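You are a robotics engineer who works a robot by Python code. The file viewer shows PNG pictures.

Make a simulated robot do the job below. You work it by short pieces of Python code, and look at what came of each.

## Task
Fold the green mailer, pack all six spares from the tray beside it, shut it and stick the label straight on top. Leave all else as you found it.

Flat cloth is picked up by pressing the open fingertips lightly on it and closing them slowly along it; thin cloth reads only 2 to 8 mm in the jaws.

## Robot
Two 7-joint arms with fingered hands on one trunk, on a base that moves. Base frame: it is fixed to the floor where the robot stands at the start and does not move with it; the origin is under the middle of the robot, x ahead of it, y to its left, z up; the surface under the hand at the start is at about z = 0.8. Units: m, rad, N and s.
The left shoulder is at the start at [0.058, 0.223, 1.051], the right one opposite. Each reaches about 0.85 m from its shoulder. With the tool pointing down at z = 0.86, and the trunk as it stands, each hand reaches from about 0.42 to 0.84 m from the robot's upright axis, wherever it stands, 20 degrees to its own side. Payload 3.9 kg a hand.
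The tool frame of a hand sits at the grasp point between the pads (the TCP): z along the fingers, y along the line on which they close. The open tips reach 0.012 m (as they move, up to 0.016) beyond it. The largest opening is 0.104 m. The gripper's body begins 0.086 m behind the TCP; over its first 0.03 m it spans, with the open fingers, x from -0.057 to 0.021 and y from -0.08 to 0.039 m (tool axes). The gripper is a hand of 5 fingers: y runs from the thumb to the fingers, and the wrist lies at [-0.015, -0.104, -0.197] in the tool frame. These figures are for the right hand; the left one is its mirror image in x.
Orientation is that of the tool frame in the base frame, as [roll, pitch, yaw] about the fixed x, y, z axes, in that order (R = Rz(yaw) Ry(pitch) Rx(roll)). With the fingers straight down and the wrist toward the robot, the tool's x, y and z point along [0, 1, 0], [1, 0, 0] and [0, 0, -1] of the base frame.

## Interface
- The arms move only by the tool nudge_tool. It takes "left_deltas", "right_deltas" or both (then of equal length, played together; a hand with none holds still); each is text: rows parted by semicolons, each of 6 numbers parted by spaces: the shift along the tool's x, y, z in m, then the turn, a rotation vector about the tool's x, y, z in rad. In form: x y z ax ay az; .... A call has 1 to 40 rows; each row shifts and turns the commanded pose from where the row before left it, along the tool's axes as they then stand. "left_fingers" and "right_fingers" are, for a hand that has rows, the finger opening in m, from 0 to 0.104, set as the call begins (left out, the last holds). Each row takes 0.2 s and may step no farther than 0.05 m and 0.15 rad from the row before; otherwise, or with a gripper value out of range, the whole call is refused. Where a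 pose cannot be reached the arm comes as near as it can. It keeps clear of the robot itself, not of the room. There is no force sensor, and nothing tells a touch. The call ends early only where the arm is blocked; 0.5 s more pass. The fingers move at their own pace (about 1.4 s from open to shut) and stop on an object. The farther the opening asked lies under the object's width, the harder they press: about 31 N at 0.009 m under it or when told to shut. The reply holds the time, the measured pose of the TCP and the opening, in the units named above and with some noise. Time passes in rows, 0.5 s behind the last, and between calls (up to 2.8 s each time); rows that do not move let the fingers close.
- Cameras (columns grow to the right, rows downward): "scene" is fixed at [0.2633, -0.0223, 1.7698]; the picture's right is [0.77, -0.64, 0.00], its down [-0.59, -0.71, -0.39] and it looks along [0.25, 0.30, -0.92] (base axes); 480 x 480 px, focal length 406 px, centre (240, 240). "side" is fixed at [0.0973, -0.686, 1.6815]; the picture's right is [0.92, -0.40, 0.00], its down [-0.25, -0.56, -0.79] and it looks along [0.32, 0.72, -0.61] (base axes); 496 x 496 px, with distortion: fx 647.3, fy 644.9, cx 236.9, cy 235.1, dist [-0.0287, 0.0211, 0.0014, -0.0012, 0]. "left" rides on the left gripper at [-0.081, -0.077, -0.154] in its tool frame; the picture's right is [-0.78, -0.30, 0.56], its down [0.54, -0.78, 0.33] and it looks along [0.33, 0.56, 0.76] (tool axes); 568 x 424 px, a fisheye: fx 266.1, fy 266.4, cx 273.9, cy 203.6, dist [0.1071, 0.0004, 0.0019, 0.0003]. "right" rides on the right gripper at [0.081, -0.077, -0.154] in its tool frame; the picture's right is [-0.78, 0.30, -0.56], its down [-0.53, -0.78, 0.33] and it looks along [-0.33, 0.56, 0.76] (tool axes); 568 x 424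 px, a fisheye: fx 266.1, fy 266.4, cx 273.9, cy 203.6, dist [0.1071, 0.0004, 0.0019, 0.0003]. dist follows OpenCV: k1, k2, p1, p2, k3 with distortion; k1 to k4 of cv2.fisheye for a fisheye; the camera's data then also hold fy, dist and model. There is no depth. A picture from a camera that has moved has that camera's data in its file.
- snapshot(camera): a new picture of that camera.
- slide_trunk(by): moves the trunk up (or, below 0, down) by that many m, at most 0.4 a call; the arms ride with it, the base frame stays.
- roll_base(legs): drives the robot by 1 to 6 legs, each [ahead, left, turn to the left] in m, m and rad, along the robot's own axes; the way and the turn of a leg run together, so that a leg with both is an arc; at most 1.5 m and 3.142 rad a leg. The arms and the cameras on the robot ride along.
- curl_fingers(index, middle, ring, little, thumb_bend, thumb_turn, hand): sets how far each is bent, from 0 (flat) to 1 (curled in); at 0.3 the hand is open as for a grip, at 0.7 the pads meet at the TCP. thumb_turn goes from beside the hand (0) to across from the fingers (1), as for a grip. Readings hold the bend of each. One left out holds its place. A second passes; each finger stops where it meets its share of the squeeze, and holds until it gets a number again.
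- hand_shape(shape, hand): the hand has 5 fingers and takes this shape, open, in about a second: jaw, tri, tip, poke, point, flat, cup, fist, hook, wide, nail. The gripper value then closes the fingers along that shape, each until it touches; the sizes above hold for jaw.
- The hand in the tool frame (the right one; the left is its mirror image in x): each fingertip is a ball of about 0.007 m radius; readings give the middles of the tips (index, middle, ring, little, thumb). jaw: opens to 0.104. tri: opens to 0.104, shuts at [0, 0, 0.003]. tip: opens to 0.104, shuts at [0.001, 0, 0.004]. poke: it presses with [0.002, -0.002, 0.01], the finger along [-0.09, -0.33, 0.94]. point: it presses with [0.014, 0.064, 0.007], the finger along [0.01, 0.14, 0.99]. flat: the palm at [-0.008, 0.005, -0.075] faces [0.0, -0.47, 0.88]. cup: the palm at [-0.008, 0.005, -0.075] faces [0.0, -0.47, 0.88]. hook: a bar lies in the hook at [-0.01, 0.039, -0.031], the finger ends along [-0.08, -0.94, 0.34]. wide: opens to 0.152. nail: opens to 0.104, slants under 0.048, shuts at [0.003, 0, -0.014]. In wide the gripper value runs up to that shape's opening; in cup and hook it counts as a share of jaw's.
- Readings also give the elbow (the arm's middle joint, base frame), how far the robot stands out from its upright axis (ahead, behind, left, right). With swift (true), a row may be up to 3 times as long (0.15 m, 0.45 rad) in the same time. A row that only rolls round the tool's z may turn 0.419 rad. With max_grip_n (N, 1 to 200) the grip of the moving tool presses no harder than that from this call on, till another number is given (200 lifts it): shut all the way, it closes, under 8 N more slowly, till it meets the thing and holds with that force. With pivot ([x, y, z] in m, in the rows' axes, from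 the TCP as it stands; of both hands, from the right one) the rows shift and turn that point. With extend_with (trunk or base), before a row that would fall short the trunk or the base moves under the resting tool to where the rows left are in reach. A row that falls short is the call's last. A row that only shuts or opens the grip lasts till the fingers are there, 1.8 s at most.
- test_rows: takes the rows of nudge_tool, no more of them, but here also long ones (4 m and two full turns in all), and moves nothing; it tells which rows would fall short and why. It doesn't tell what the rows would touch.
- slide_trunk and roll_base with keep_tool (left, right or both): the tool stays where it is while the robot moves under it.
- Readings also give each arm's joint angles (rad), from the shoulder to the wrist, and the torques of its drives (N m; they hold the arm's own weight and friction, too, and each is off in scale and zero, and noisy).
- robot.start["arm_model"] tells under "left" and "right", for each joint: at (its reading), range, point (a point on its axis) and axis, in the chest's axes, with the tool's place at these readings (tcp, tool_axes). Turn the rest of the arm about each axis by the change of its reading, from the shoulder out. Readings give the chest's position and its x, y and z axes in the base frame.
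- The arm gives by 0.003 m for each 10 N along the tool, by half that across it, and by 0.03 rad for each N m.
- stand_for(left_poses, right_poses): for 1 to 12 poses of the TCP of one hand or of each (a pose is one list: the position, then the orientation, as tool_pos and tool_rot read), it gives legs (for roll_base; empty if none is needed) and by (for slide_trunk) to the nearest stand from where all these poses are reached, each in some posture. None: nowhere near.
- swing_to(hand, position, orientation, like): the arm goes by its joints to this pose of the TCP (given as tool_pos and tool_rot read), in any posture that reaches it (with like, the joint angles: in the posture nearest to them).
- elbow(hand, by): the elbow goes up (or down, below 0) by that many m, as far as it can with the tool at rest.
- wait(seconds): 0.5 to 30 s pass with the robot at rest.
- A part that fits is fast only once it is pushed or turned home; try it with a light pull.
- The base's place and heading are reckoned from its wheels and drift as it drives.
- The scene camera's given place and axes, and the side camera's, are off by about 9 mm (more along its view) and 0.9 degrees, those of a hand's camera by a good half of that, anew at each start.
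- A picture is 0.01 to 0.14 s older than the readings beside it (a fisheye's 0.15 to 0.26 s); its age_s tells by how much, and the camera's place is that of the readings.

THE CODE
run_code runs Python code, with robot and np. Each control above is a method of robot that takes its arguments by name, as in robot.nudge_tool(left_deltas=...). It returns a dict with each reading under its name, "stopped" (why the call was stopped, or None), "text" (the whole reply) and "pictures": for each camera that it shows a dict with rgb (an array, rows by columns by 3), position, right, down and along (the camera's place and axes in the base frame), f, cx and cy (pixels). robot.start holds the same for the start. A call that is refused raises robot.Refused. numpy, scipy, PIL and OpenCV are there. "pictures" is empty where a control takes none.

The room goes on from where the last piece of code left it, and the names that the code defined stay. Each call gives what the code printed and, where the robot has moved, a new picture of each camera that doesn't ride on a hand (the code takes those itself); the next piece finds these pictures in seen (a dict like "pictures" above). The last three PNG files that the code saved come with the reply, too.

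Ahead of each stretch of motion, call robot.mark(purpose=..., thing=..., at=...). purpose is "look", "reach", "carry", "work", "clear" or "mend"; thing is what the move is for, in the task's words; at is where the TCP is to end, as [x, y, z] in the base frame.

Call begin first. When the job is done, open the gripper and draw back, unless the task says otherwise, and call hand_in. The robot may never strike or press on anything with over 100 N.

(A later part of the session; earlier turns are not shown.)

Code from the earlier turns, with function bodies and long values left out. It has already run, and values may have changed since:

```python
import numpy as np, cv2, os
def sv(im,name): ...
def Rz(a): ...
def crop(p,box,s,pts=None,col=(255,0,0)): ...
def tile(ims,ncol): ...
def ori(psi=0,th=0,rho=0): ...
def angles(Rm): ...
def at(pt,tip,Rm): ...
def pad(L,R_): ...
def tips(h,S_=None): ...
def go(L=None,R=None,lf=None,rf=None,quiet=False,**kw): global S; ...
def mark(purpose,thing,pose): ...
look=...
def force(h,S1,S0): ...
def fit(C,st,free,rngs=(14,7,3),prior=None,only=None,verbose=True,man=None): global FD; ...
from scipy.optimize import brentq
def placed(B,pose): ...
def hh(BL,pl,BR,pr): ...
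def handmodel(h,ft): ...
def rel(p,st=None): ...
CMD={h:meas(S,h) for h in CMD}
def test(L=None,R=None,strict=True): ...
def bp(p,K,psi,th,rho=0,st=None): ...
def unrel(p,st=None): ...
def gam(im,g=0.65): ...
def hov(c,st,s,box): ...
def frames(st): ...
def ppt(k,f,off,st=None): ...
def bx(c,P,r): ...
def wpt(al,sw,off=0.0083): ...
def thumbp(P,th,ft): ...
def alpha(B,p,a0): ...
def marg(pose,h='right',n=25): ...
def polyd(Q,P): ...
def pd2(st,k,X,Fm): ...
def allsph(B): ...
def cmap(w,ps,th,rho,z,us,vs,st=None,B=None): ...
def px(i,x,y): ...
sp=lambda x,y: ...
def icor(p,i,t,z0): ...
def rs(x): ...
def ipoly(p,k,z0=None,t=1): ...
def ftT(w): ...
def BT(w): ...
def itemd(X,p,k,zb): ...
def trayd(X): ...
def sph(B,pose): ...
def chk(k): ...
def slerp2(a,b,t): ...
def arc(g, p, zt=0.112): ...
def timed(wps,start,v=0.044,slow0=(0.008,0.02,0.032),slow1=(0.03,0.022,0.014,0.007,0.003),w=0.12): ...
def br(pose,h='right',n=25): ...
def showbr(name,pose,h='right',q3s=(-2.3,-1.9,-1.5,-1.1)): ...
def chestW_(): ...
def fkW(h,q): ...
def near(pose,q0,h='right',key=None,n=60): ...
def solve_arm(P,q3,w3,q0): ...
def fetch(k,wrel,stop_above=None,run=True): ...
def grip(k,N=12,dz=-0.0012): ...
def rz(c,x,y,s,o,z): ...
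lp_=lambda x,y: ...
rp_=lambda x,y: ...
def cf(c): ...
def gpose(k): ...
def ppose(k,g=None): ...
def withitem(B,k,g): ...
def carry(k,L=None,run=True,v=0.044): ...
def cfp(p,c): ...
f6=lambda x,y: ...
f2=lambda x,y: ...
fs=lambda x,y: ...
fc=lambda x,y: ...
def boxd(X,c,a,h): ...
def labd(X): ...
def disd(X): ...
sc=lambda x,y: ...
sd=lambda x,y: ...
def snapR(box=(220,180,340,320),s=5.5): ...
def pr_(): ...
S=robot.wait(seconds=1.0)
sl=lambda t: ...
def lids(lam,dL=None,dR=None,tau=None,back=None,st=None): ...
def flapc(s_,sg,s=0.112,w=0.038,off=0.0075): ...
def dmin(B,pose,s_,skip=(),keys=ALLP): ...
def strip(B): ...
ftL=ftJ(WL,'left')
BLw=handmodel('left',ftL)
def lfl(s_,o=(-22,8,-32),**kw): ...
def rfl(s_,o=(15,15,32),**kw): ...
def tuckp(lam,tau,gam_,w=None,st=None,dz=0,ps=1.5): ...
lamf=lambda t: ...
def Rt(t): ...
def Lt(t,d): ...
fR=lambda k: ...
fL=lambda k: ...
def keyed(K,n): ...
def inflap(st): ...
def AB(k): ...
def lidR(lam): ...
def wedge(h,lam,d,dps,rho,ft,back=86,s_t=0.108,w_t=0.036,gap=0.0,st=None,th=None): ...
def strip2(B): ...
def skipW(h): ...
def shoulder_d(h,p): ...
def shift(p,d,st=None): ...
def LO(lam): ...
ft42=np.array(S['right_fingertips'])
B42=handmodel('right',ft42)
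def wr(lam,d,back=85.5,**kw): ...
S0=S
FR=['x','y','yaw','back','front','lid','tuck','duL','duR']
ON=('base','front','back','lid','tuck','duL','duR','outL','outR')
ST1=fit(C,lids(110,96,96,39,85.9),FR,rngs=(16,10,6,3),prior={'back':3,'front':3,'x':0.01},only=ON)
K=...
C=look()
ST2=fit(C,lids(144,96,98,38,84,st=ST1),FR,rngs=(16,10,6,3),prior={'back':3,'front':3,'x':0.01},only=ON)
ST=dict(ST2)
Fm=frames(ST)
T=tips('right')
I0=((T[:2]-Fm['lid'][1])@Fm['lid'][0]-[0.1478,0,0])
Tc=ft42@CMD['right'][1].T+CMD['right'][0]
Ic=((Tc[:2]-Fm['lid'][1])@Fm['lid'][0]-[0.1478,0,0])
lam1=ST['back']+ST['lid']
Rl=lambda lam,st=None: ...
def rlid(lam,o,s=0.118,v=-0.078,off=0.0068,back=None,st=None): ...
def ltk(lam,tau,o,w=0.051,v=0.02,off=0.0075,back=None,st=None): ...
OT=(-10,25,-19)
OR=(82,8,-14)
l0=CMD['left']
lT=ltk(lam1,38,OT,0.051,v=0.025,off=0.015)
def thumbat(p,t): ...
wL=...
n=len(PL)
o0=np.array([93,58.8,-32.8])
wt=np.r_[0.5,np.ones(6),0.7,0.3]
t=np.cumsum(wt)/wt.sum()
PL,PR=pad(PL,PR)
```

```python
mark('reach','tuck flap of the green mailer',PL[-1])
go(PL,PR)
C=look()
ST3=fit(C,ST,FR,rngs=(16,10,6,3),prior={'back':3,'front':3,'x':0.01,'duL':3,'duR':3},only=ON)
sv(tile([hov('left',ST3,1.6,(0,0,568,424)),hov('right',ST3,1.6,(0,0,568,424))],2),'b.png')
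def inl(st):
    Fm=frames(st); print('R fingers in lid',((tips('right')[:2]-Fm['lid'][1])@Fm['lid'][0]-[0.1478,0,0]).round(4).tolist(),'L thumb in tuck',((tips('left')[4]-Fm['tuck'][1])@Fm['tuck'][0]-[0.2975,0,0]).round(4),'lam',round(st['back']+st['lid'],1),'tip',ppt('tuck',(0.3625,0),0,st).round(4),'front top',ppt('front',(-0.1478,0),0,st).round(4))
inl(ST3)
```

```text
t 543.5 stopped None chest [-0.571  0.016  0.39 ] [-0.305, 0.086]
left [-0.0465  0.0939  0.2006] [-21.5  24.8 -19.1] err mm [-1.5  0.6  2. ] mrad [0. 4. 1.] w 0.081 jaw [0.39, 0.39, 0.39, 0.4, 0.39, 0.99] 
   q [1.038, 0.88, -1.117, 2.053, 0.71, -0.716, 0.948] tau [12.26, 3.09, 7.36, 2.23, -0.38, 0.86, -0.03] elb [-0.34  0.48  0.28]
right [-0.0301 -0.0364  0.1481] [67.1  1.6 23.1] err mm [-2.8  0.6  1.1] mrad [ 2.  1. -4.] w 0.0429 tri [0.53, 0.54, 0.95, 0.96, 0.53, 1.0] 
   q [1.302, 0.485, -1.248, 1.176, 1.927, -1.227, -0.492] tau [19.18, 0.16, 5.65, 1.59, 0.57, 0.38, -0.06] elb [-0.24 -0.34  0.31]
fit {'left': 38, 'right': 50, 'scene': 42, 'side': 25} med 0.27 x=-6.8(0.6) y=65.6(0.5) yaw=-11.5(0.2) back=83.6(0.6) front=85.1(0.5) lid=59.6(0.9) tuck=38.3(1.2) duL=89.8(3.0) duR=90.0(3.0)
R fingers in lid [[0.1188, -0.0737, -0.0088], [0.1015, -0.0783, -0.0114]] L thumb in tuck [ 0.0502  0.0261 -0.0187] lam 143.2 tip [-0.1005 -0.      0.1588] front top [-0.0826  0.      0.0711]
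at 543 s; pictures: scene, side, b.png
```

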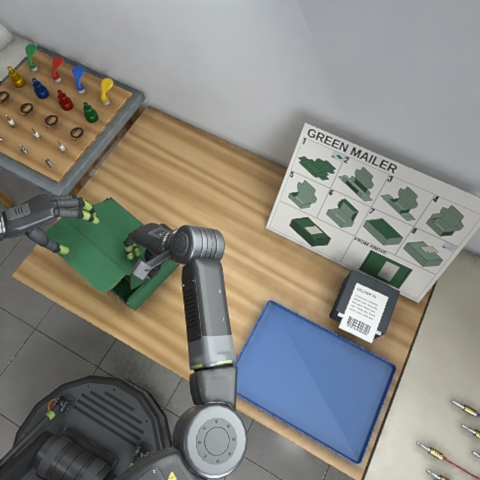

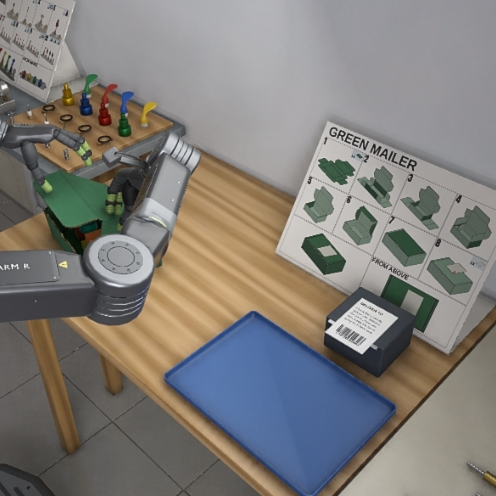

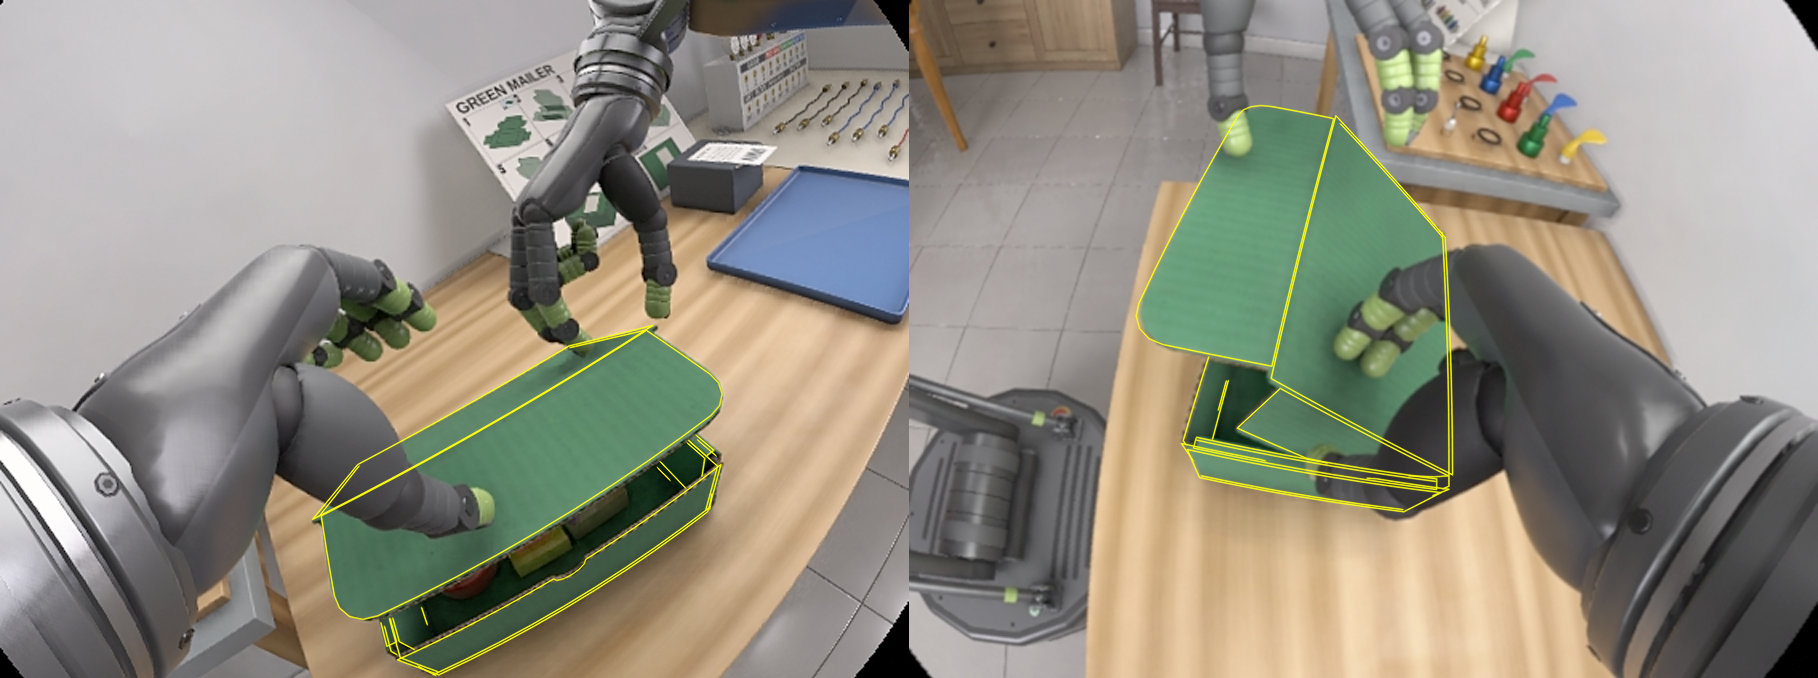

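```python
ST=dict(ST3); S1=S
K=[(143.2,38,0.009),(143.2,44,0.0072),(143.3,54,0.0072),(143.5,64,0.0072),(144,74,0.0072),(144.7,83,0.0072),(145.7,91,0.0072),(147,97,0.0072),(148.3,100,0.0072),(149,101,0.0072)]
PL=[ltk(l,t,OT,0.050,v=0.025,off=o) for l,t,o in K]; PR=[rlid(l,OR,s=0.1173,v=-0.076,off=0.0072) for l,t,o in K]
print((PR[0][0]-CMD['right'][0]).round(4))
test(PL,PR)
mark('work','tuck flap of the green mailer',PL[-1])
go(PL,PR)
print(force('left',S,S1),force('right',S,S1))
C=look()
ST4=fit(C,lids(149,tau=99),FR,rngs=(20,12,6,3),prior={'back':3,'front':3,'x':0.01,'duL':3,'duR':3},only=ON)
sv(tile([hov('left',ST4,1.6,(0,0,568,424)),hov('right',ST4,1.6,(0,0,568,424))],2),'b.png'); inl(ST4)
```

```text
[-0.0012 -0.     -0.0007]
t 545.9 stopped None chest [-0.57   0.016  0.389] [-0.305, 0.086]
left [-0.0306  0.0899  0.1281] [-21.3  24.7 -19.2] err mm [-2.3  1.2  2.4] mrad [-0.  6.  3.] w 0.0805 jaw [0.39, 0.39, 0.39, 0.4, 0.39, 0.99] 
   q [0.932, 0.82, -1.171, 1.911, 0.579, -0.572, 0.944] tau [11.94, 4.29, 7.44, 2.23, -0.78, 0.61, -0.13] elb [-0.35  0.47  0.25]
right [-0.0353 -0.037   0.137 ] [67.5  2.3 16.9] err mm [ 0.2 -1.4 -0.4] mrad [-6.  5.  0.] w 0.0426 tri [0.54, 0.54, 0.95, 0.96, 0.53, 1.0] 
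   q [1.286, 0.539, -1.265, 1.323, 1.831, -1.131, -0.454] tau [20.31, 1.31, 6.24, 2.15, 0.51, 0.57, 0.11] elb [-0.25 -0.36  0.3 ]
[-0.9  2.5  0.8] [ 0.5 -0.6  1.8]
fit {'left': 16, 'right': 44, 'scene': 43, 'side': 9} med 0.26 x=10.6(0.7) y=64.7(0.6) yaw=-10.9(0.2) back=82.4(0.9) front=72.9(0.7) lid=74.9(1.0) tuck=70.1(1.1) duL=89.5(3.0) duR=90.0(3.0)
R fingers in lid [[0.1324, -0.0787, -0.0165], [0.1141, -0.0824, -0.0174]] L thumb in tuck [ 0.0403  0.0238 -0.0098] lam 157.3 tip [-0.0962 -0.      0.0807] front top [-0.0974 -0.      0.0683]
at 546 s; pictures: scene, side, b.png
```

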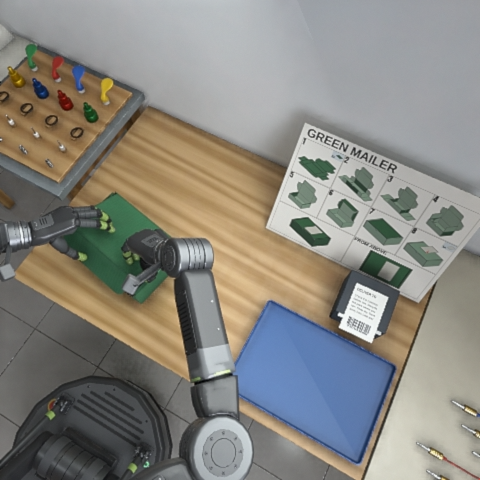

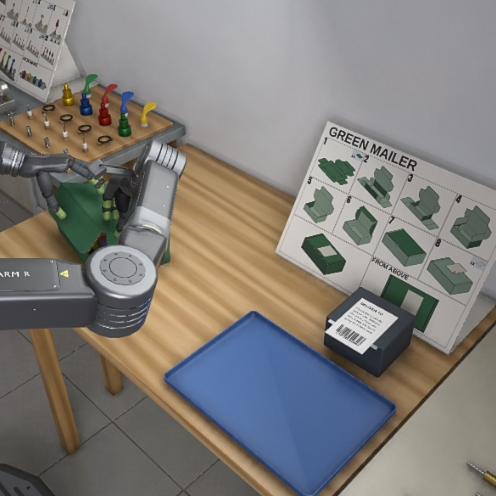

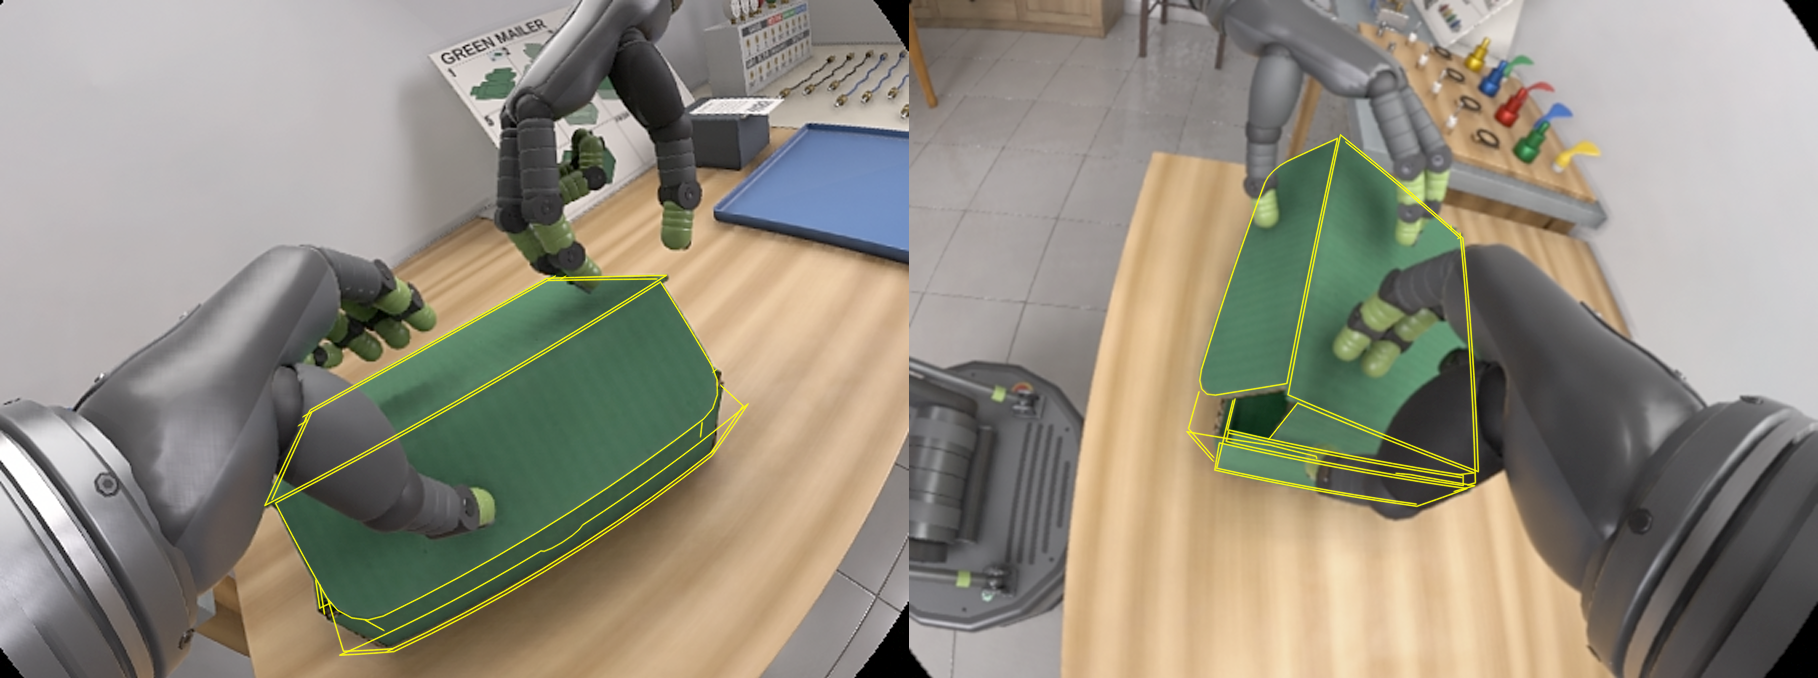

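```python
s_=dict(ST4); s_['front']=85.1
ST5=fit(C,s_,FR,rngs=(5,3),prior={'back':2,'front':1.5,'x':0.01,'duL':3,'duR':3},only=ON); inl(ST5)
sv(tile([gam(crop(C['right'],(170,225,270,305),9),0.7),hov('right',ST5,9,(170,225,270,305))],2),'a.png')
sv(tile([gam(crop(C['left'],(170,170,480,424),3),0.7),hov('left',ST5,3,(170,170,480,424))],2),'b.png')
```

```text
fit {'left': 20, 'right': 45, 'scene': 27, 'side': 12} med 0.21 x=11.9(0.6) y=64.2(0.6) yaw=-11.1(0.2) back=83.2(0.8) front=86.1(0.9) lid=74.1(0.8) tuck=69.7(1.1) duL=89.3(3.0) duR=90.0(3.0)
R fingers in lid [[0.1324, -0.0786, -0.0163], [0.1142, -0.0822, -0.0173]] L thumb in tuck [ 0.0409  0.0236 -0.0099] lam 157.3 tip [-0.0975 -0.      0.0811] front top [-0.0814 -0.      0.0712]
at 546 s; pictures: a.png, b.png
```

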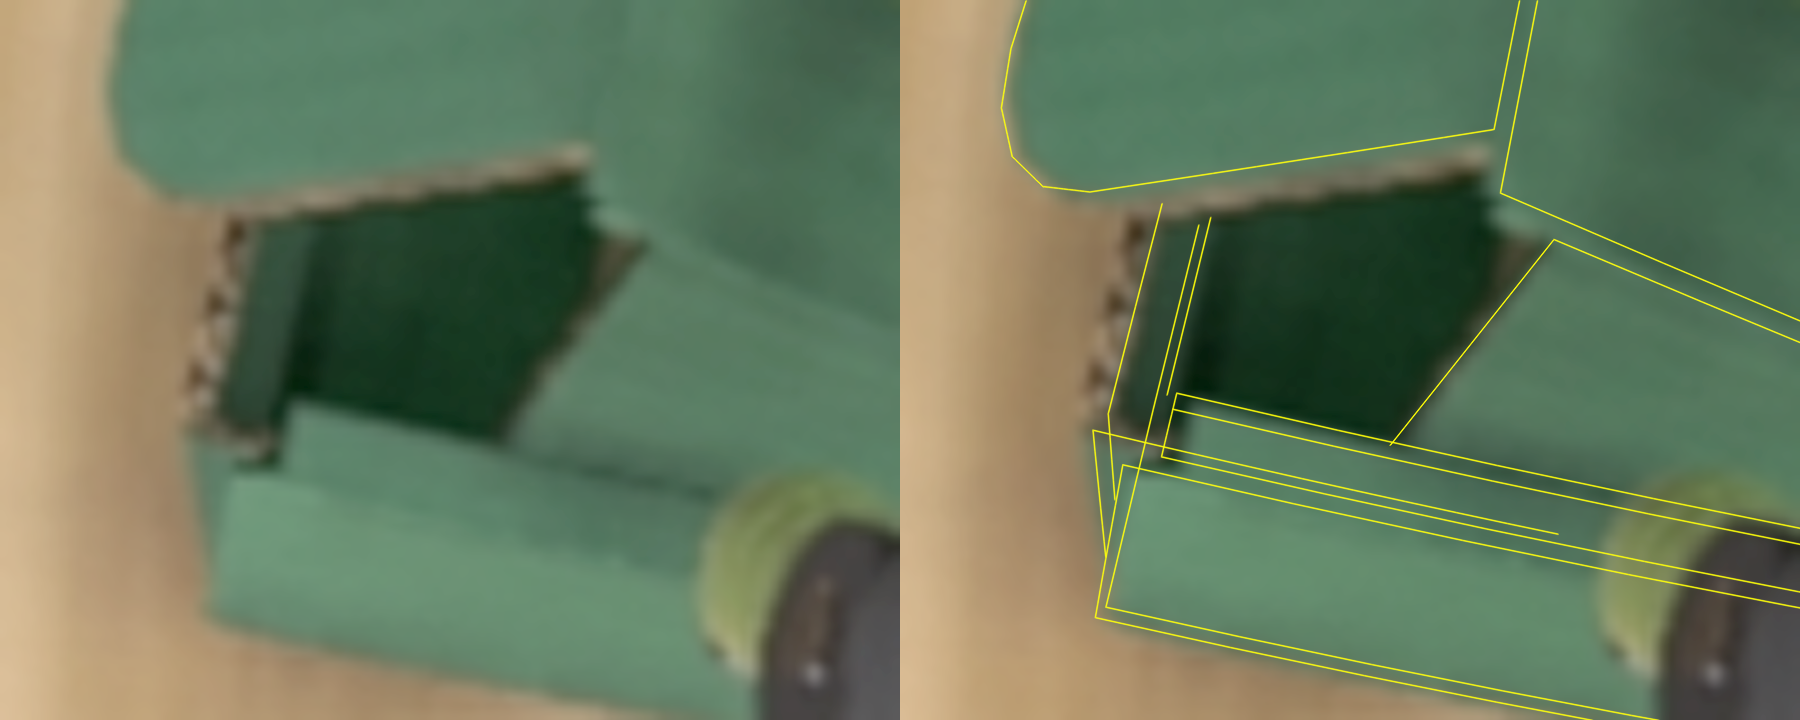

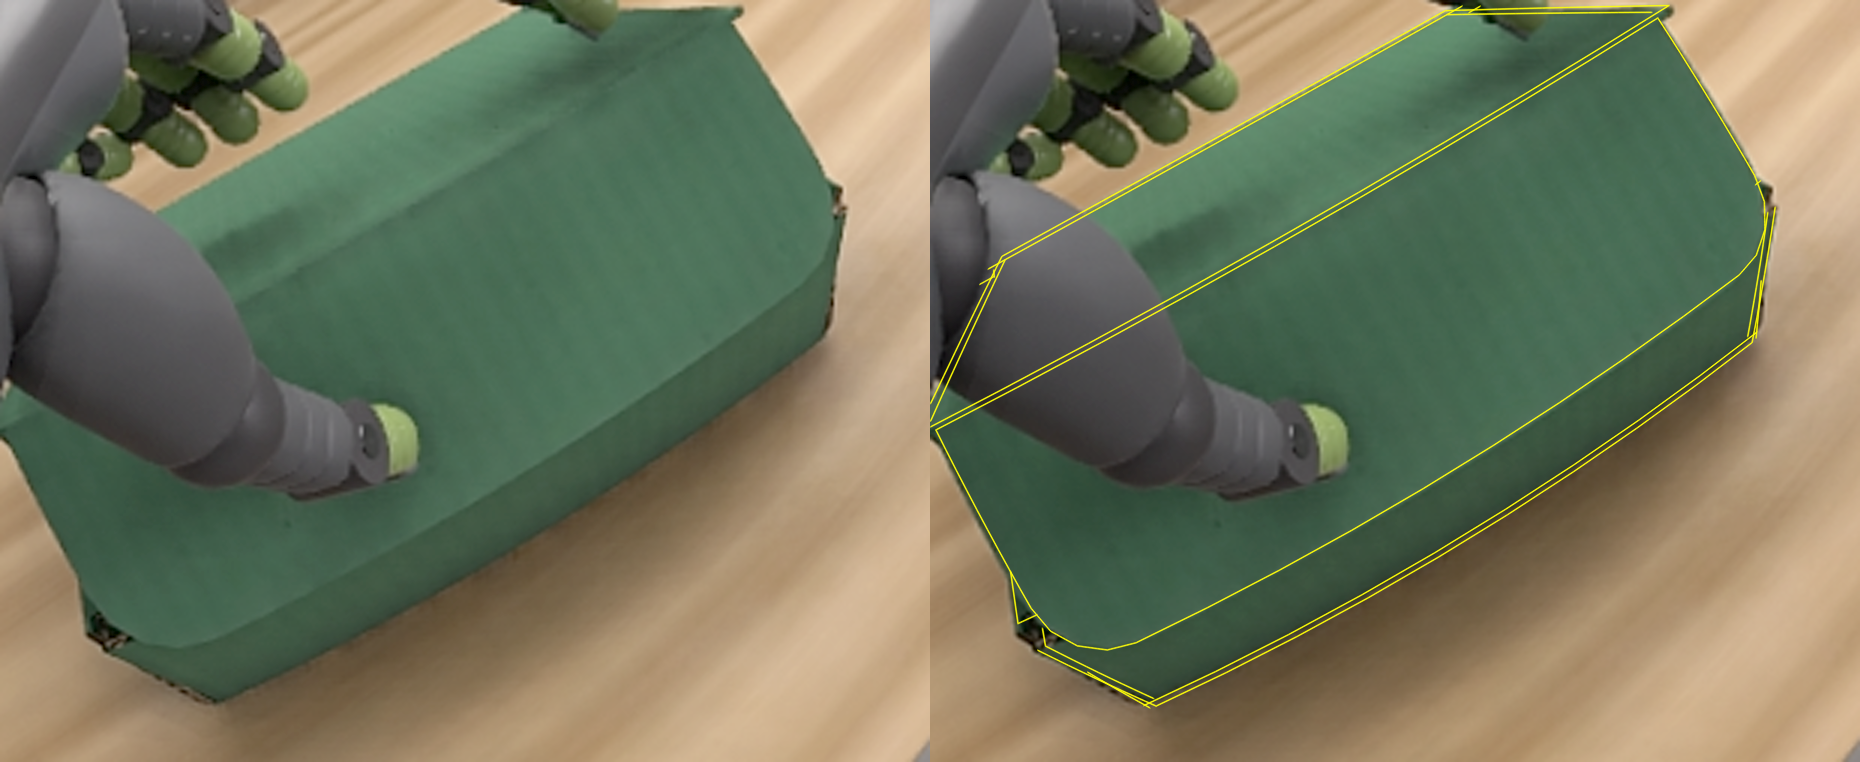

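```python
ST=dict(ST5)
def rblock(o,ft,v=0.01,z=0.056,off=0.0075,st=None):
    st=st or ST; Fm=frames(st); Rm=ori(o[0]+st['yaw'],o[1],o[2]); n=-Fm['back'][0][:,2]
    p=at(rel(ppt('back',(0.0765+z,v),off,st),st),ft[0],Rm); dz=min(((ft[[1,4]]-ft[0])@Rm.T)@n)
    return (p[0]-n*min(dz,0),Rm)
res=[]
sA=lids(150,tau=95); aL=ltk(150,95,OT,0.04,v=0.025)
for w in (0.042,0.02,0.07):
  ft=ftT(w) if w!=0.042 else ft42; B=handmodel('right',ft)
  for psi in (50,65,80,95):
    for th in (0,15,30,45,60):
      for rho in (-40,-30,-20,-10,0,10):
        p=rblock((psi,th,rho),ft)
        d=dmin(strip2(B),p,sA,[('index_tip','back'),('middle_tip','back'),('thumb_tip','back')])
        if d[0]<0.003: continue
        sd=shoulder_d('right',p)
        if sd>0.64: continue
        T=unrel(ft@p[1].T+p[0]); 
        res.append((w,psi,th,rho,d,round(sd,3),hh(BLw,aL,B,p)[0],T[[0,1,4]].round(3).tolist()))
for r in sorted(res,key=lambda r:-min(r[4][0],(0.64-r[5])/3))[:25]: print(r)
```

```text
at 546 s; pictures: none, as the robot has not moved
```

```python
for w in (0.042,):
  ft=ft42; B=B42
  for psi in (65,80,95):
    for th in (0,20,40):
      for rho in (-40,-20,0):
        p=rblock((psi,th,rho),ft)
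        d=dmin(strip2(B),p,sA,[('index_tip','back'),('middle_tip','back'),('thumb_tip','back')])
        T=unrel(ft@p[1].T+p[0]); print(psi,th,rho,d,np.round(shoulder_d('right',p),3),T[[0,1,4]].round(3).tolist())
```

```text
65 0 -40 (-0.0098, 'thumb', 'lid') 0.557 [[0.109, 0.01, 0.053], [0.123, 0.004, 0.064], [0.091, -0.044, 0.06]]
65 0 -20 (-0.0053, 'thumb', 'lid') 0.581 [[0.107, 0.01, 0.053], [0.123, 0.003, 0.059], [0.091, -0.044, 0.057]]
65 0 0 (-0.0024, 'thumb', 'lid') 0.621 [[0.106, 0.01, 0.053], [0.123, 0.003, 0.052], [0.091, -0.045, 0.054]]
65 20 -40 (-0.032, 'wrist', 'lid') 0.534 [[0.107, 0.01, 0.053], [0.118, 0.001, 0.064], [0.089, -0.043, 0.04]]
65 20 -20 (-0.014, 'thumb', 'lid') 0.549 [[0.104, 0.01, 0.053], [0.119, 0.001, 0.059], [0.089, -0.043, 0.038]]
65 20 0 (-0.0108, 'thumb', 'lid') 0.59 [[0.102, 0.01, 0.053], [0.119, 0.003, 0.053], [0.088, -0.042, 0.036]]
65 40 -40 (-0.04, 'wrist', 'duR') 0.542 [[0.101, 0.01, 0.054], [0.111, -0.002, 0.063], [0.087, -0.036, 0.023]]
65 40 -20 (-0.028, 'wrist', 'duR') 0.55 [[0.099, 0.01, 0.054], [0.113, -0.0, 0.059], [0.087, -0.035, 0.021]]
65 40 0 (-0.017, 'thumb', 'lid') 0.589 [[0.097, 0.01, 0.054], [0.113, 0.003, 0.054], [0.086, -0.034, 0.019]]
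80 0 -40 (-0.0089, 'thumb', 'lid') 0.544 [[0.095, 0.01, 0.054], [0.109, 0.008, 0.066], [0.091, -0.046, 0.061]]
80 0 -20 (-0.0042, 'index', 'back') 0.583 [[0.093, 0.01, 0.055], [0.11, 0.007, 0.06], [0.091, -0.047, 0.059]]
80 0 0 (-0.0004, 'index', 'back') 0.637 [[0.091, 0.01, 0.055], [0.109, 0.007, 0.054], [0.091, -0.047, 0.056]]
80 20 -40 (-0.0205, 'wrist', 'lid') 0.532 [[0.093, 0.01, 0.055], [0.106, 0.004, 0.065], [0.089, -0.045, 0.042]]
80 20 -20 (-0.0116, 'thumb', 'lid') 0.565 [[0.091, 0.01, 0.055], [0.107, 0.006, 0.06], [0.089, -0.045, 0.04]]
80 20 0 (-0.0102, 'thumb', 'back') 0.62 [[0.091, 0.01, 0.055], [0.109, 0.007, 0.055], [0.09, -0.044, 0.037]]
80 40 -40 (-0.0285, 'wrist', 'duR') 0.548 [[0.091, 0.01, 0.055], [0.103, 0.001, 0.064], [0.088, -0.038, 0.024]]
80 40 -20 (-0.02, 'palm', 'duR') 0.577 [[0.091, 0.01, 0.055], [0.107, 0.004, 0.06], [0.091, -0.037, 0.022]]
80 40 0 (-0.017, 'thumb', 'lid') 0.631 [[0.091, 0.01, 0.055], [0.109, 0.008, 0.055], [0.092, -0.035, 0.02]]
95 0 -40 (-0.009, 'index', 'lid') 0.553 [[0.091, 0.01, 0.055], [0.105, 0.012, 0.066], [0.102, -0.045, 0.062]]
95 0 -20 (-0.0083, 'index', 'back') 0.605 [[0.091, 0.01, 0.055], [0.108, 0.012, 0.061], [0.104, -0.045, 0.059]]
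95 0 0 (-0.0053, 'index', 'back') 0.669 [[0.091, 0.01, 0.055], [0.109, 0.012, 0.054], [0.105, -0.045, 0.056]]
95 20 -40 (-0.0159, 'thumb', 'lid') 0.557 [[0.091, 0.01, 0.055], [0.105, 0.008, 0.066], [0.101, -0.044, 0.042]]
95 20 -20 (-0.007, 'index', 'lid') 0.603 [[0.091, 0.01, 0.055], [0.108, 0.01, 0.06], [0.103, -0.043, 0.04]]
95 20 0 (-0.0031, 'index', 'lid') 0.667 [[0.091, 0.01, 0.055], [0.109, 0.012, 0.055], [0.104, -0.042, 0.037]]
95 40 -40 (-0.0192, 'palm', 'duR') 0.581 [[0.091, 0.01, 0.055], [0.105, 0.004, 0.064], [0.101, -0.037, 0.024]]
95 40 -20 (-0.0154, 'thumb', 'lid') 0.624 [[0.091, 0.01, 0.055], [0.108, 0.008, 0.06], [0.103, -0.035, 0.022]]
95 40 0 (-0.0014, 'index', 'lid') 0.685 [[0.091, 0.01, 0.055], [0.109, 0.012, 0.055], [0.104, -0.033, 0.02]]
at 546 s; pictures: none, as the robot has not moved
```

```python
def fd(B,p,st,names,keys=('back','lid')):
    Fm=frames(st); P=placed(B,p); return min(pd2(st,k,P[n],Fm).min() for n in names for k in keys)
def dense_fingers(B):
    B=dict(B)
    for n in('index','thumb','middle'):
        X=np.vstack([B[n],B[n+'_tip']]); t=np.linspace(0,len(X)-1,60); B[n]=np.c_[[np.interp(t,np.arange(len(X)),X[:,j]) for j in range(4)]].T
    return B
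B42d=dense_fingers(B42)
def rblk(o,v=0.04,z=0.056,gap=0.0,st=None):
    st=st or ST; f=lambda u: bp((u,v,z),ft42[0],*o,st=st)
    u=brentq(lambda u: fd(B42d,f(u),st,('index','thumb'))-gap,0.088,0.14); return f(u)
for o in [(75,0,-15),(80,0,-15),(85,0,-15),(90,0,-15),(80,0,-8),(85,0,-20),(85,-8,-15),(85,8,-15)]:
    p=rblk(o); print(o,unrel(ft42@p[1].T+p[0])[[0,4]].round(3).tolist(),'idx %.4f thumb %.4f'%(fd(B42d,p,ST,('index',)),fd(B42d,p,ST,('thumb',))),dmin({k:v for k,v in B42.items() if k not in('index','index_tip','thumb','thumb_tip')},p,sA),round(shoulder_d('right',p),3),hh(BLw,aL,B42,p),round(marg(p,'right')[0],2))
```

```text
(75, 0, -15) [[0.107, 0.04, 0.056], [0.101, -0.016, 0.06]] idx 0.0126 thumb -0.0000 (0.0301, 'cam', 'lid') 0.615 (0.024, 'middle', 'palm') 0.39
(80, 0, -15) [[0.102, 0.04, 0.056], [0.1, -0.017, 0.06]] idx 0.0057 thumb 0.0000 (0.0249, 'middle', 'back') 0.617 (0.023, 'middle', 'palm') 0.38
(85, 0, -15) [[0.097, 0.04, 0.056], [0.101, -0.017, 0.06]] idx 0.0000 thumb 0.0009 (0.0191, 'middle', 'back') 0.62 (0.023, 'middle', 'palm') 0.37
(90, 0, -15) [[0.099, 0.04, 0.056], [0.107, -0.016, 0.06]] idx -0.0000 thumb 0.0074 (0.0188, 'middle', 'back') 0.63 (0.028, 'middle', 'palm') 0.23
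(80, 0, -8) [[0.1, 0.04, 0.056], [0.099, -0.017, 0.059]] idx 0.0059 thumb 0.0000 (0.0248, 'middle', 'back') 0.634 (0.033, 'middle', 'palm') -9
(85, 0, -20) [[0.099, 0.04, 0.056], [0.102, -0.017, 0.061]] idx 0.0000 thumb 0.0010 (0.0187, 'cam', 'lid') 0.608 (0.017, 'middle', 'palm') 0.43
(85, -8, -15) [[0.098, 0.04, 0.056], [0.102, -0.016, 0.068]] idx 0.0000 thumb 0.0049 (0.0189, 'middle', 'back') 0.634 (0.02, 'middle', 'palm') -9
(85, 8, -15) [[0.1, 0.04, 0.056], [0.104, -0.017, 0.052]] idx 0.0029 thumb 0.0000 (0.0153, 'cam', 'lid') 0.614 (0.03, 'middle', 'palm') 0.46
at 546 s; pictures: none, as the robot has not moved
```

```python
OB=(84,5,-15); pb=rblk(OB,v=0.032,gap=0.0005); r0=CMD['right']
Ib=unrel(pb[1]@ft42[0]+pb[0]); print(Ib.round(4),unrel(r0[1]@ft42[0]+r0[0]).round(3), fd(B42d,pb,ST,('index',)),fd(B42d,pb,ST,('thumb',)))
def ridx(p,t): return at(rel(p),ft42[0],slerp2(r0[1],pb[1],t))
wR=[ridx((0.02,-0.07,0.135),0.3),ridx((0.095,-0.035,0.108),0.7),ridx((0.116,0.012,0.075),0.97),ridx(Ib+[0.012,-0.002,0.002],1),pb]
PR=timed(wR,r0,v=0.032,slow0=(0.008,0.018),slow1=(0.02,0.012,0.007,0.004,0.002))
for b in PR: print(unrel(b[1]@ft42[0]+b[0]).round(3),dmin(B42,b,ST),hh(BLw,CMD['left'],B42,b))
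test(None,PR,strict=False)
```

```text
[0.1003 0.032  0.056 ] [-0.032 -0.078  0.138] 0.0032952411772446313 0.0005000000000001913
[-0.024 -0.077  0.137] (0.0106, 'index_tip', 'lid') (0.047, 'index_tip', 'middle')
[-0.006 -0.075  0.137] (0.0167, 'index_tip', 'lid') (0.046, 'index', 'index')
[ 0.022 -0.07   0.135] (0.0258, 'index_tip', 'lid') (0.046, 'index', 'index')
[ 0.048 -0.062  0.13 ] (0.0296, 'thumb_tip', 'lid') (0.054, 'index', 'index')
[ 0.072 -0.05   0.121] (0.0296, 'thumb_tip', 'lid') (0.066, 'index', 'index')
[ 0.094 -0.036  0.109] (0.0276, 'thumb_tip', 'lid') (0.076, 'middle', 'index')
[ 0.109 -0.016  0.095] (0.0252, 'thumb_tip', 'lid') (0.08, 'middle', 'index')
[0.116 0.006 0.08 ] (0.0239, 'index_tip', 'back') (0.071, 'middle', 'palm')
[0.114 0.021 0.066] (0.0171, 'thumb', 'back') (0.062, 'middle', 'palm')
[0.112 0.03  0.058] (0.0127, 'thumb', 'back') (0.057, 'middle', 'palm')
[0.106 0.032 0.056] (0.0065, 'thumb', 'back') (0.051, 'middle', 'palm')
[0.102 0.032 0.056] (0.0029, 'thumb', 'lid') (0.047, 'middle', 'palm')
[0.1   0.032 0.056] (0.0012, 'thumb', 'lid') (0.045, 'middle', 'palm')
every row is in reach
at 546 s; pictures: scene, side
```

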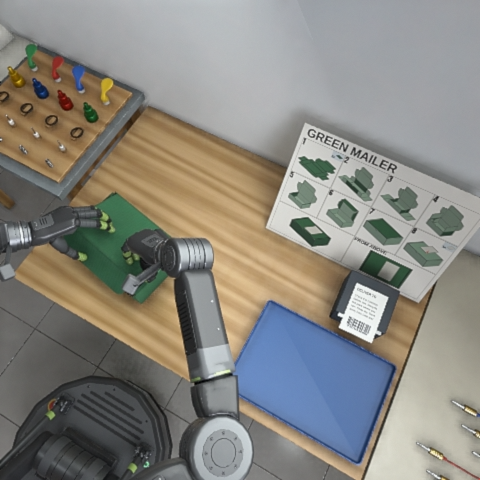

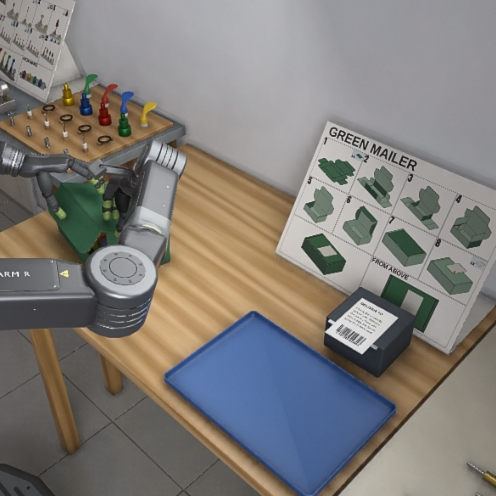

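```python
OB=(86,5,-15); pb=rblk(OB,v=0.035,gap=0.0); Ib=unrel(pb[1]@ft42[0]+pb[0])
wR=[ridx((0.02,-0.07,0.132),0.3),ridx((0.095,-0.035,0.105),0.7),ridx((0.115,0.012,0.075),0.97),ridx(Ib+[0.011,-0.002,0.002],1),pb]
PR=timed(wR,r0,v=0.032,slow0=(0.008,0.018),slow1=(0.02,0.012,0.007,0.004,0.002))
l0=CMD['left']; print('thumb now',unrel(tips('left')[4]).round(4))
PL=[l0]*len(PR)+[shift(l0,(x,0,z)) for x,z in [(0.002,0.001),(0.005,0.0025),(0.009,0.0045),(0.013,0.006),(0.016,0.007),(0.018,0.0075)]]
test(PL,PR)
mark('work','tuck flap of the green mailer',PL[-1])
S2=S
go(PL,PR)
print(force('left',S,S2))
C=look()
ST6=fit(C,lids(152,tau=92),FR,rngs=(20,12,6,3),prior={'back':2,'front':1.5,'x':0.005,'duL':3,'duR':3},only=ON)
sv(tile([hov('left',ST6,1.6,(0,0,568,424)),hov('right',ST6,1.6,(0,0,568,424))],2),'b.png'); inl(ST6)
```

```text
thumb now [-0.0882  0.0236  0.1055]
t 550.2 stopped None chest [-0.57   0.016  0.39 ] [-0.305, 0.086]
left [-0.0133  0.0881  0.1356] [-21.2  24.4 -19.4] err mm [-2.7  2.9  2.4] mrad [-2. 12.  3.] w 0.08 jaw [0.39, 0.39, 0.39, 0.4, 0.39, 0.98] 
   q [0.983, 0.791, -1.19, 1.852, 0.642, -0.567, 0.906] tau [13.95, 3.34, 8.12, 1.31, -0.95, 0.89, -0.17] elb [-0.33  0.46  0.26]
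right [0.1159 0.0518 0.0603] [ 74.2   4.9 -14.8] err mm [1.3 1.  0.5] mrad [ -1.   3. -12.] w 0.0427 tri [0.54, 0.54, 0.95, 0.96, 0.53, 1.0] 
   q [1.278, 0.044, -1.312, 0.611, 1.628, -0.77, -1.025] tau [19.94, -3.92, 2.63, 3.62, 0.84, -0.52, 0.11] elb [-0.22 -0.2   0.29]
[ 4.9 -2.6 -0.4]
fit {'left': 25, 'right': 0, 'scene': 35, 'side': 11} med 0.16 x=16.6(0.7) y=64.1(0.6) yaw=-11.5(0.3) back=84.1(1.0) front=86.1(1.5) lid=74.1(1.1) tuck=67.6(1.7) duL=89.3(3.0) duR=90.0(3.0)
R fingers in lid [[-0.0149, 0.0371, 0.0095], [-0.0302, 0.0351, -0.0009]] L thumb in tuck [ 0.0273  0.0237 -0.008 ] lam 158.1 tip [-0.1004  0.      0.0802] front top [-0.0814 -0.      0.0712]
at 550 s; pictures: scene, side, b.png
```

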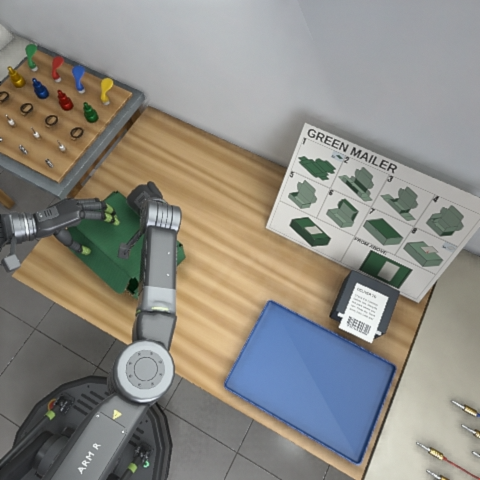

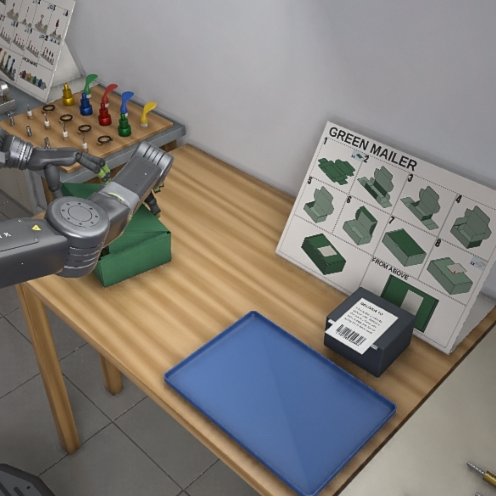

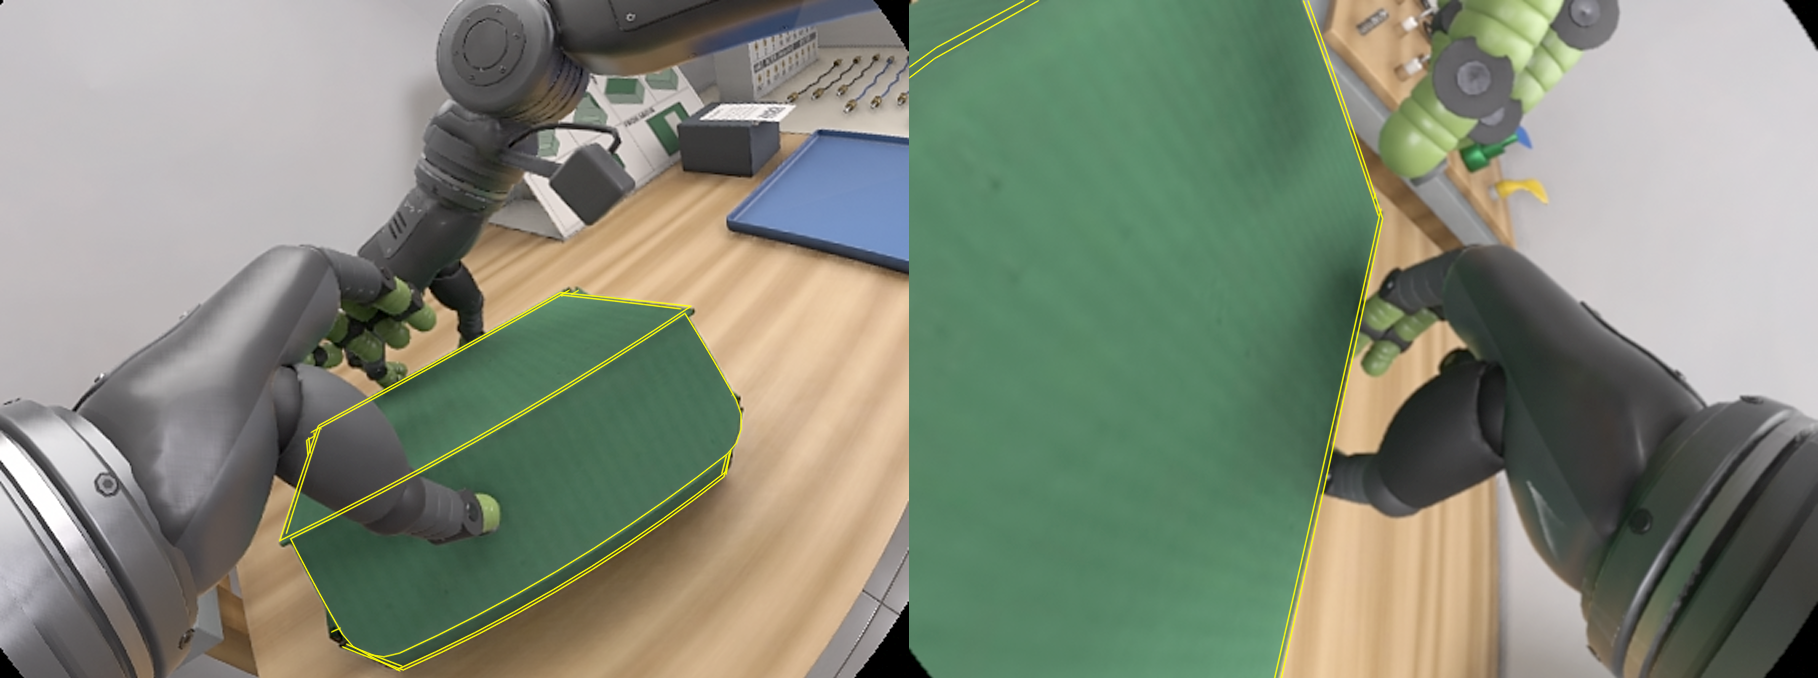

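```python
ST=dict(ST6)
for lam in (158,150,146,143):
    s_=lids(lam,tau=90); print(lam,dmin({k:v for k,v in B42.items() if k not in('index','index_tip','thumb','thumb_tip')},CMD['right'],s_))
def lth(p,th,rho=-19,psi=-10,st=None): return bp(p,ftL[4],psi,th,rho,st=st)
l0=CMD['left']; t0=unrel(l0[1]@ftL[4]+l0[0]); print('cmd thumb',t0.round(4),'meas',unrel(tips('left')[4]).round(4))
sR=lids(158,tau=40); print('rest tip',ppt('tuck',(0.3625,0),0,sR).round(3))
wL=[lth((-0.085,0.02,0.125),25.5),lth((-0.10,0.018,0.135),28),lth((-0.128,0.016,0.131),32),lth((-0.142,0.015,0.112),35),lth((-0.141,0.015,0.102),35)]
PL=timed(wL,l0,v=0.02,slow0=(0.004,0.009),slow1=(0.012,0.007,0.003))
for a in PL: print(unrel(a[1]@ftL[4]+a[0]).round(3),dmin(BLw,a,sR),dmin(BLw,a,lids(154,tau=40)),hh(BLw,a,B42,CMD['right'])[0])
test(PL,None,strict=False)
for p,th in [((-0.128,0.015,0.096),35),((-0.10,0.015,0.094),35),((-0.078,0.015,0.088),30),((-0.076,0.015,0.084),20),((-0.076,0.015,0.084),10)]:
    a=lth(p,th); print(p,th,unrel(ftL@a[1].T+a[0])[:4].round(3).tolist(),hh(BLw,a,B42,CMD['right']),round(marg(a,'left')[0],2),[ (l,dmin({k:v for k,v in BLw.items() if 'thumb' not in k},a,lids(l,tau=90),keys=('lid',))[0]) for l in (146,150,156,162)])
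```

```text
158 (0.0152, 'middle', 'back')
150 (0.0152, 'middle', 'back')
146 (0.0108, 'cam', 'lid')
143 (0.0039, 'cam', 'lid')
cmd thumb [-0.073  0.022  0.111] meas [-0.0799  0.0237  0.1127]
rest tip [-0.117 -0.     0.107]
[-0.075  0.022  0.114] (-0.0033, 'thumb_tip', 'tuck') (-0.0095, 'thumb', 'tuck') 0.03
[-0.081  0.021  0.121] (-0.0072, 'thumb_tip', 'tuck') (-0.0031, 'thumb', 'tuck') 0.037
[-0.092  0.019  0.132] (0.0068, 'thumb_tip', 'tuck') (-0.0038, 'thumb_tip', 'tuck') 0.051
[-0.107  0.017  0.134] (0.0136, 'thumb_tip', 'tuck') (0.002, 'thumb_tip', 'tuck') 0.048
[-0.124  0.016  0.132] (0.0165, 'thumb_tip', 'tuck') (0.0056, 'thumb_tip', 'tuck') 0.048
[-0.138  0.015  0.123] (0.0174, 'thumb_tip', 'tuck') (0.0155, 'thumb_tip', 'tuck') 0.052
[-0.142  0.015  0.112] (0.0171, 'thumb_tip', 'tuck') (0.0164, 'ring_tip', 'tuck') 0.056
[-0.142  0.015  0.105] (0.0167, 'thumb_tip', 'tuck') (0.0095, 'ring_tip', 'tuck') 0.057
[-0.141  0.015  0.102] (0.0156, 'ring_tip', 'tuck') (0.0065, 'ring_tip', 'tuck') 0.057
every row is in reach
(-0.128, 0.015, 0.096) 35 [[-0.053, -0.004, 0.151], [-0.047, 0.011, 0.146], [-0.042, 0.027, 0.145], [-0.047, 0.048, 0.154]] (0.055, 'index', 'cam') 0.46 [(146, -0.0039), (150, -0.0073), (156, 0.0068), (162, 0.0224)]
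(-0.1, 0.015, 0.094) 35 [[-0.025, -0.004, 0.149], [-0.019, 0.011, 0.144], [-0.014, 0.027, 0.143], [-0.019, 0.048, 0.152]] (0.054, 'index', 'cam') 0.56 [(146, -0.0055), (150, 0.0033), (156, 0.0163), (162, 0.0291)]
(-0.078, 0.015, 0.088) 30 [[0.001, -0.005, 0.136], [0.007, 0.01, 0.131], [0.012, 0.027, 0.13], [0.008, 0.047, 0.139]] (0.033, 'middle', 'palm') 0.67 [(146, -0.0019), (150, 0.0048), (156, 0.0148), (162, 0.0245)]
(-0.076, 0.015, 0.084) 20 [[0.011, -0.006, 0.117], [0.015, 0.009, 0.112], [0.02, 0.025, 0.11], [0.018, 0.046, 0.121]] (0.026, 'middle', 'palm') 0.74 [(146, -0.0063), (150, -0.0075), (156, 0.0004), (162, 0.0086)]
(-0.076, 0.015, 0.084) 10 [[0.015, -0.007, 0.101], [0.019, 0.008, 0.095], [0.023, 0.025, 0.094], [0.023, 0.045, 0.105]] (0.019, 'middle', 'palm') 0.82 [(146, -0.008), (150, -0.0075), (156, -0.0075), (162, -0.0059)]
at 550 s; pictures: scene, side
```

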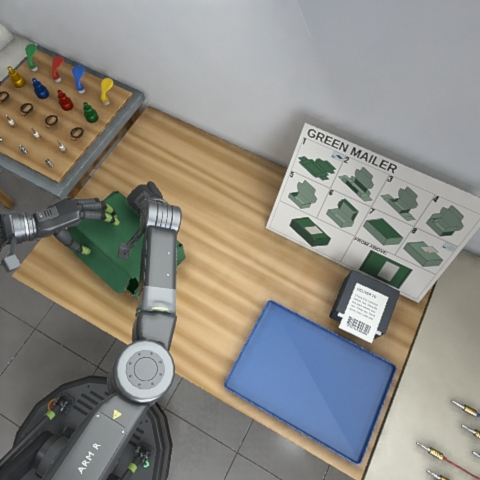

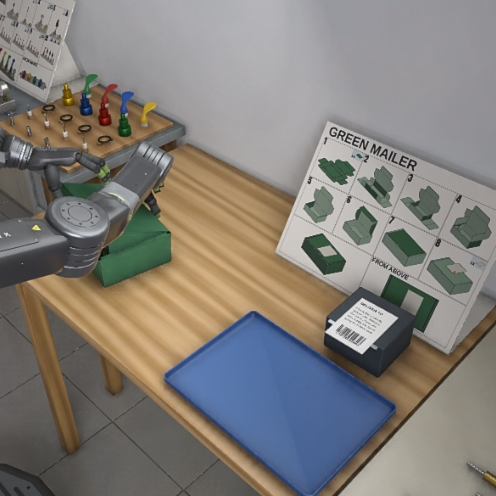

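```python
wL=[lth((-0.085,0.02,0.126),25.5),lth((-0.10,0.018,0.137),28,-18),lth((-0.128,0.014,0.134),33,-16),lth((-0.142,0.012,0.118),37,-14),lth((-0.141,0.012,0.106),38,-14)]
PL=timed(wL,l0,v=0.02,slow0=(0.004,0.009),slow1=(0.012,0.007,0.003))
test(PL,None)
mark('mend','tuck flap of the green mailer',PL[-1])
go(PL,None)
print(np.array(S['left_fingertips'])[4])
C=look()
ST7=fit(C,lids(157,tau=42),FR,rngs=(20,12,6,3),prior={'back':2,'front':1.5,'x':0.005,'duL':3,'duR':3},only=ON)
sv(tile([hov('left',ST7,1.6,(0,0,568,424)),hov('right',ST7,1.6,(0,0,568,424))],2),'b.png'); inl(ST7)
```

```text
t 552.4 stopped None chest [-0.57   0.017  0.39 ] [-0.305, 0.086]
left [-0.0864  0.0947  0.1396] [-21.6  38.2 -14. ] err mm [-1.4  3.6  2.3] mrad [-1. -3. -1.] w 0.079 jaw [0.39, 0.39, 0.39, 0.4, 0.4, 0.99] 
   q [0.571, 0.867, -0.967, 2.175, -0.007, -0.597, 1.162] tau [7.91, 4.83, 5.33, 3.35, -0.42, 0.24, -0.05] elb [-0.41  0.48  0.2 ]
right [0.1125 0.0514 0.0589] [ 74.7   4.9 -14.8] err mm [-2.1  0.6 -0.9] mrad [-1.  4. -3.] w 0.0434 tri [0.54, 0.54, 0.95, 0.96, 0.53, 1.0] 
   q [1.279, 0.047, -1.312, 0.621, 1.63, -0.777, -1.025] tau [21.75, -1.95, 3.53, 2.54, 0.42, 0.53, 0.0] elb [-0.22 -0.2   0.29]
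[ 0.0002 -0.048   0.0037]
fit {'left': 16, 'right': 0, 'scene': 32, 'side': 12} med 0.17 x=13.4(0.9) y=63.1(0.8) yaw=-11.0(0.6) back=82.7(1.2) front=86.6(1.1) lid=76.1(2.1) tuck=63.4(2.6) duL=89.3(3.0) duR=90.1(2.9)
R fingers in lid [[-0.0134, 0.0367, 0.0115], [-0.0288, 0.0346, 0.0013]] L thumb in tuck [ 0.0749  0.0177 -0.044 ] lam 158.8 tip [-0.1021 -0.      0.0812] front top [-0.0808 -0.      0.0713]
at 553 s; pictures: scene, side, b.png
```

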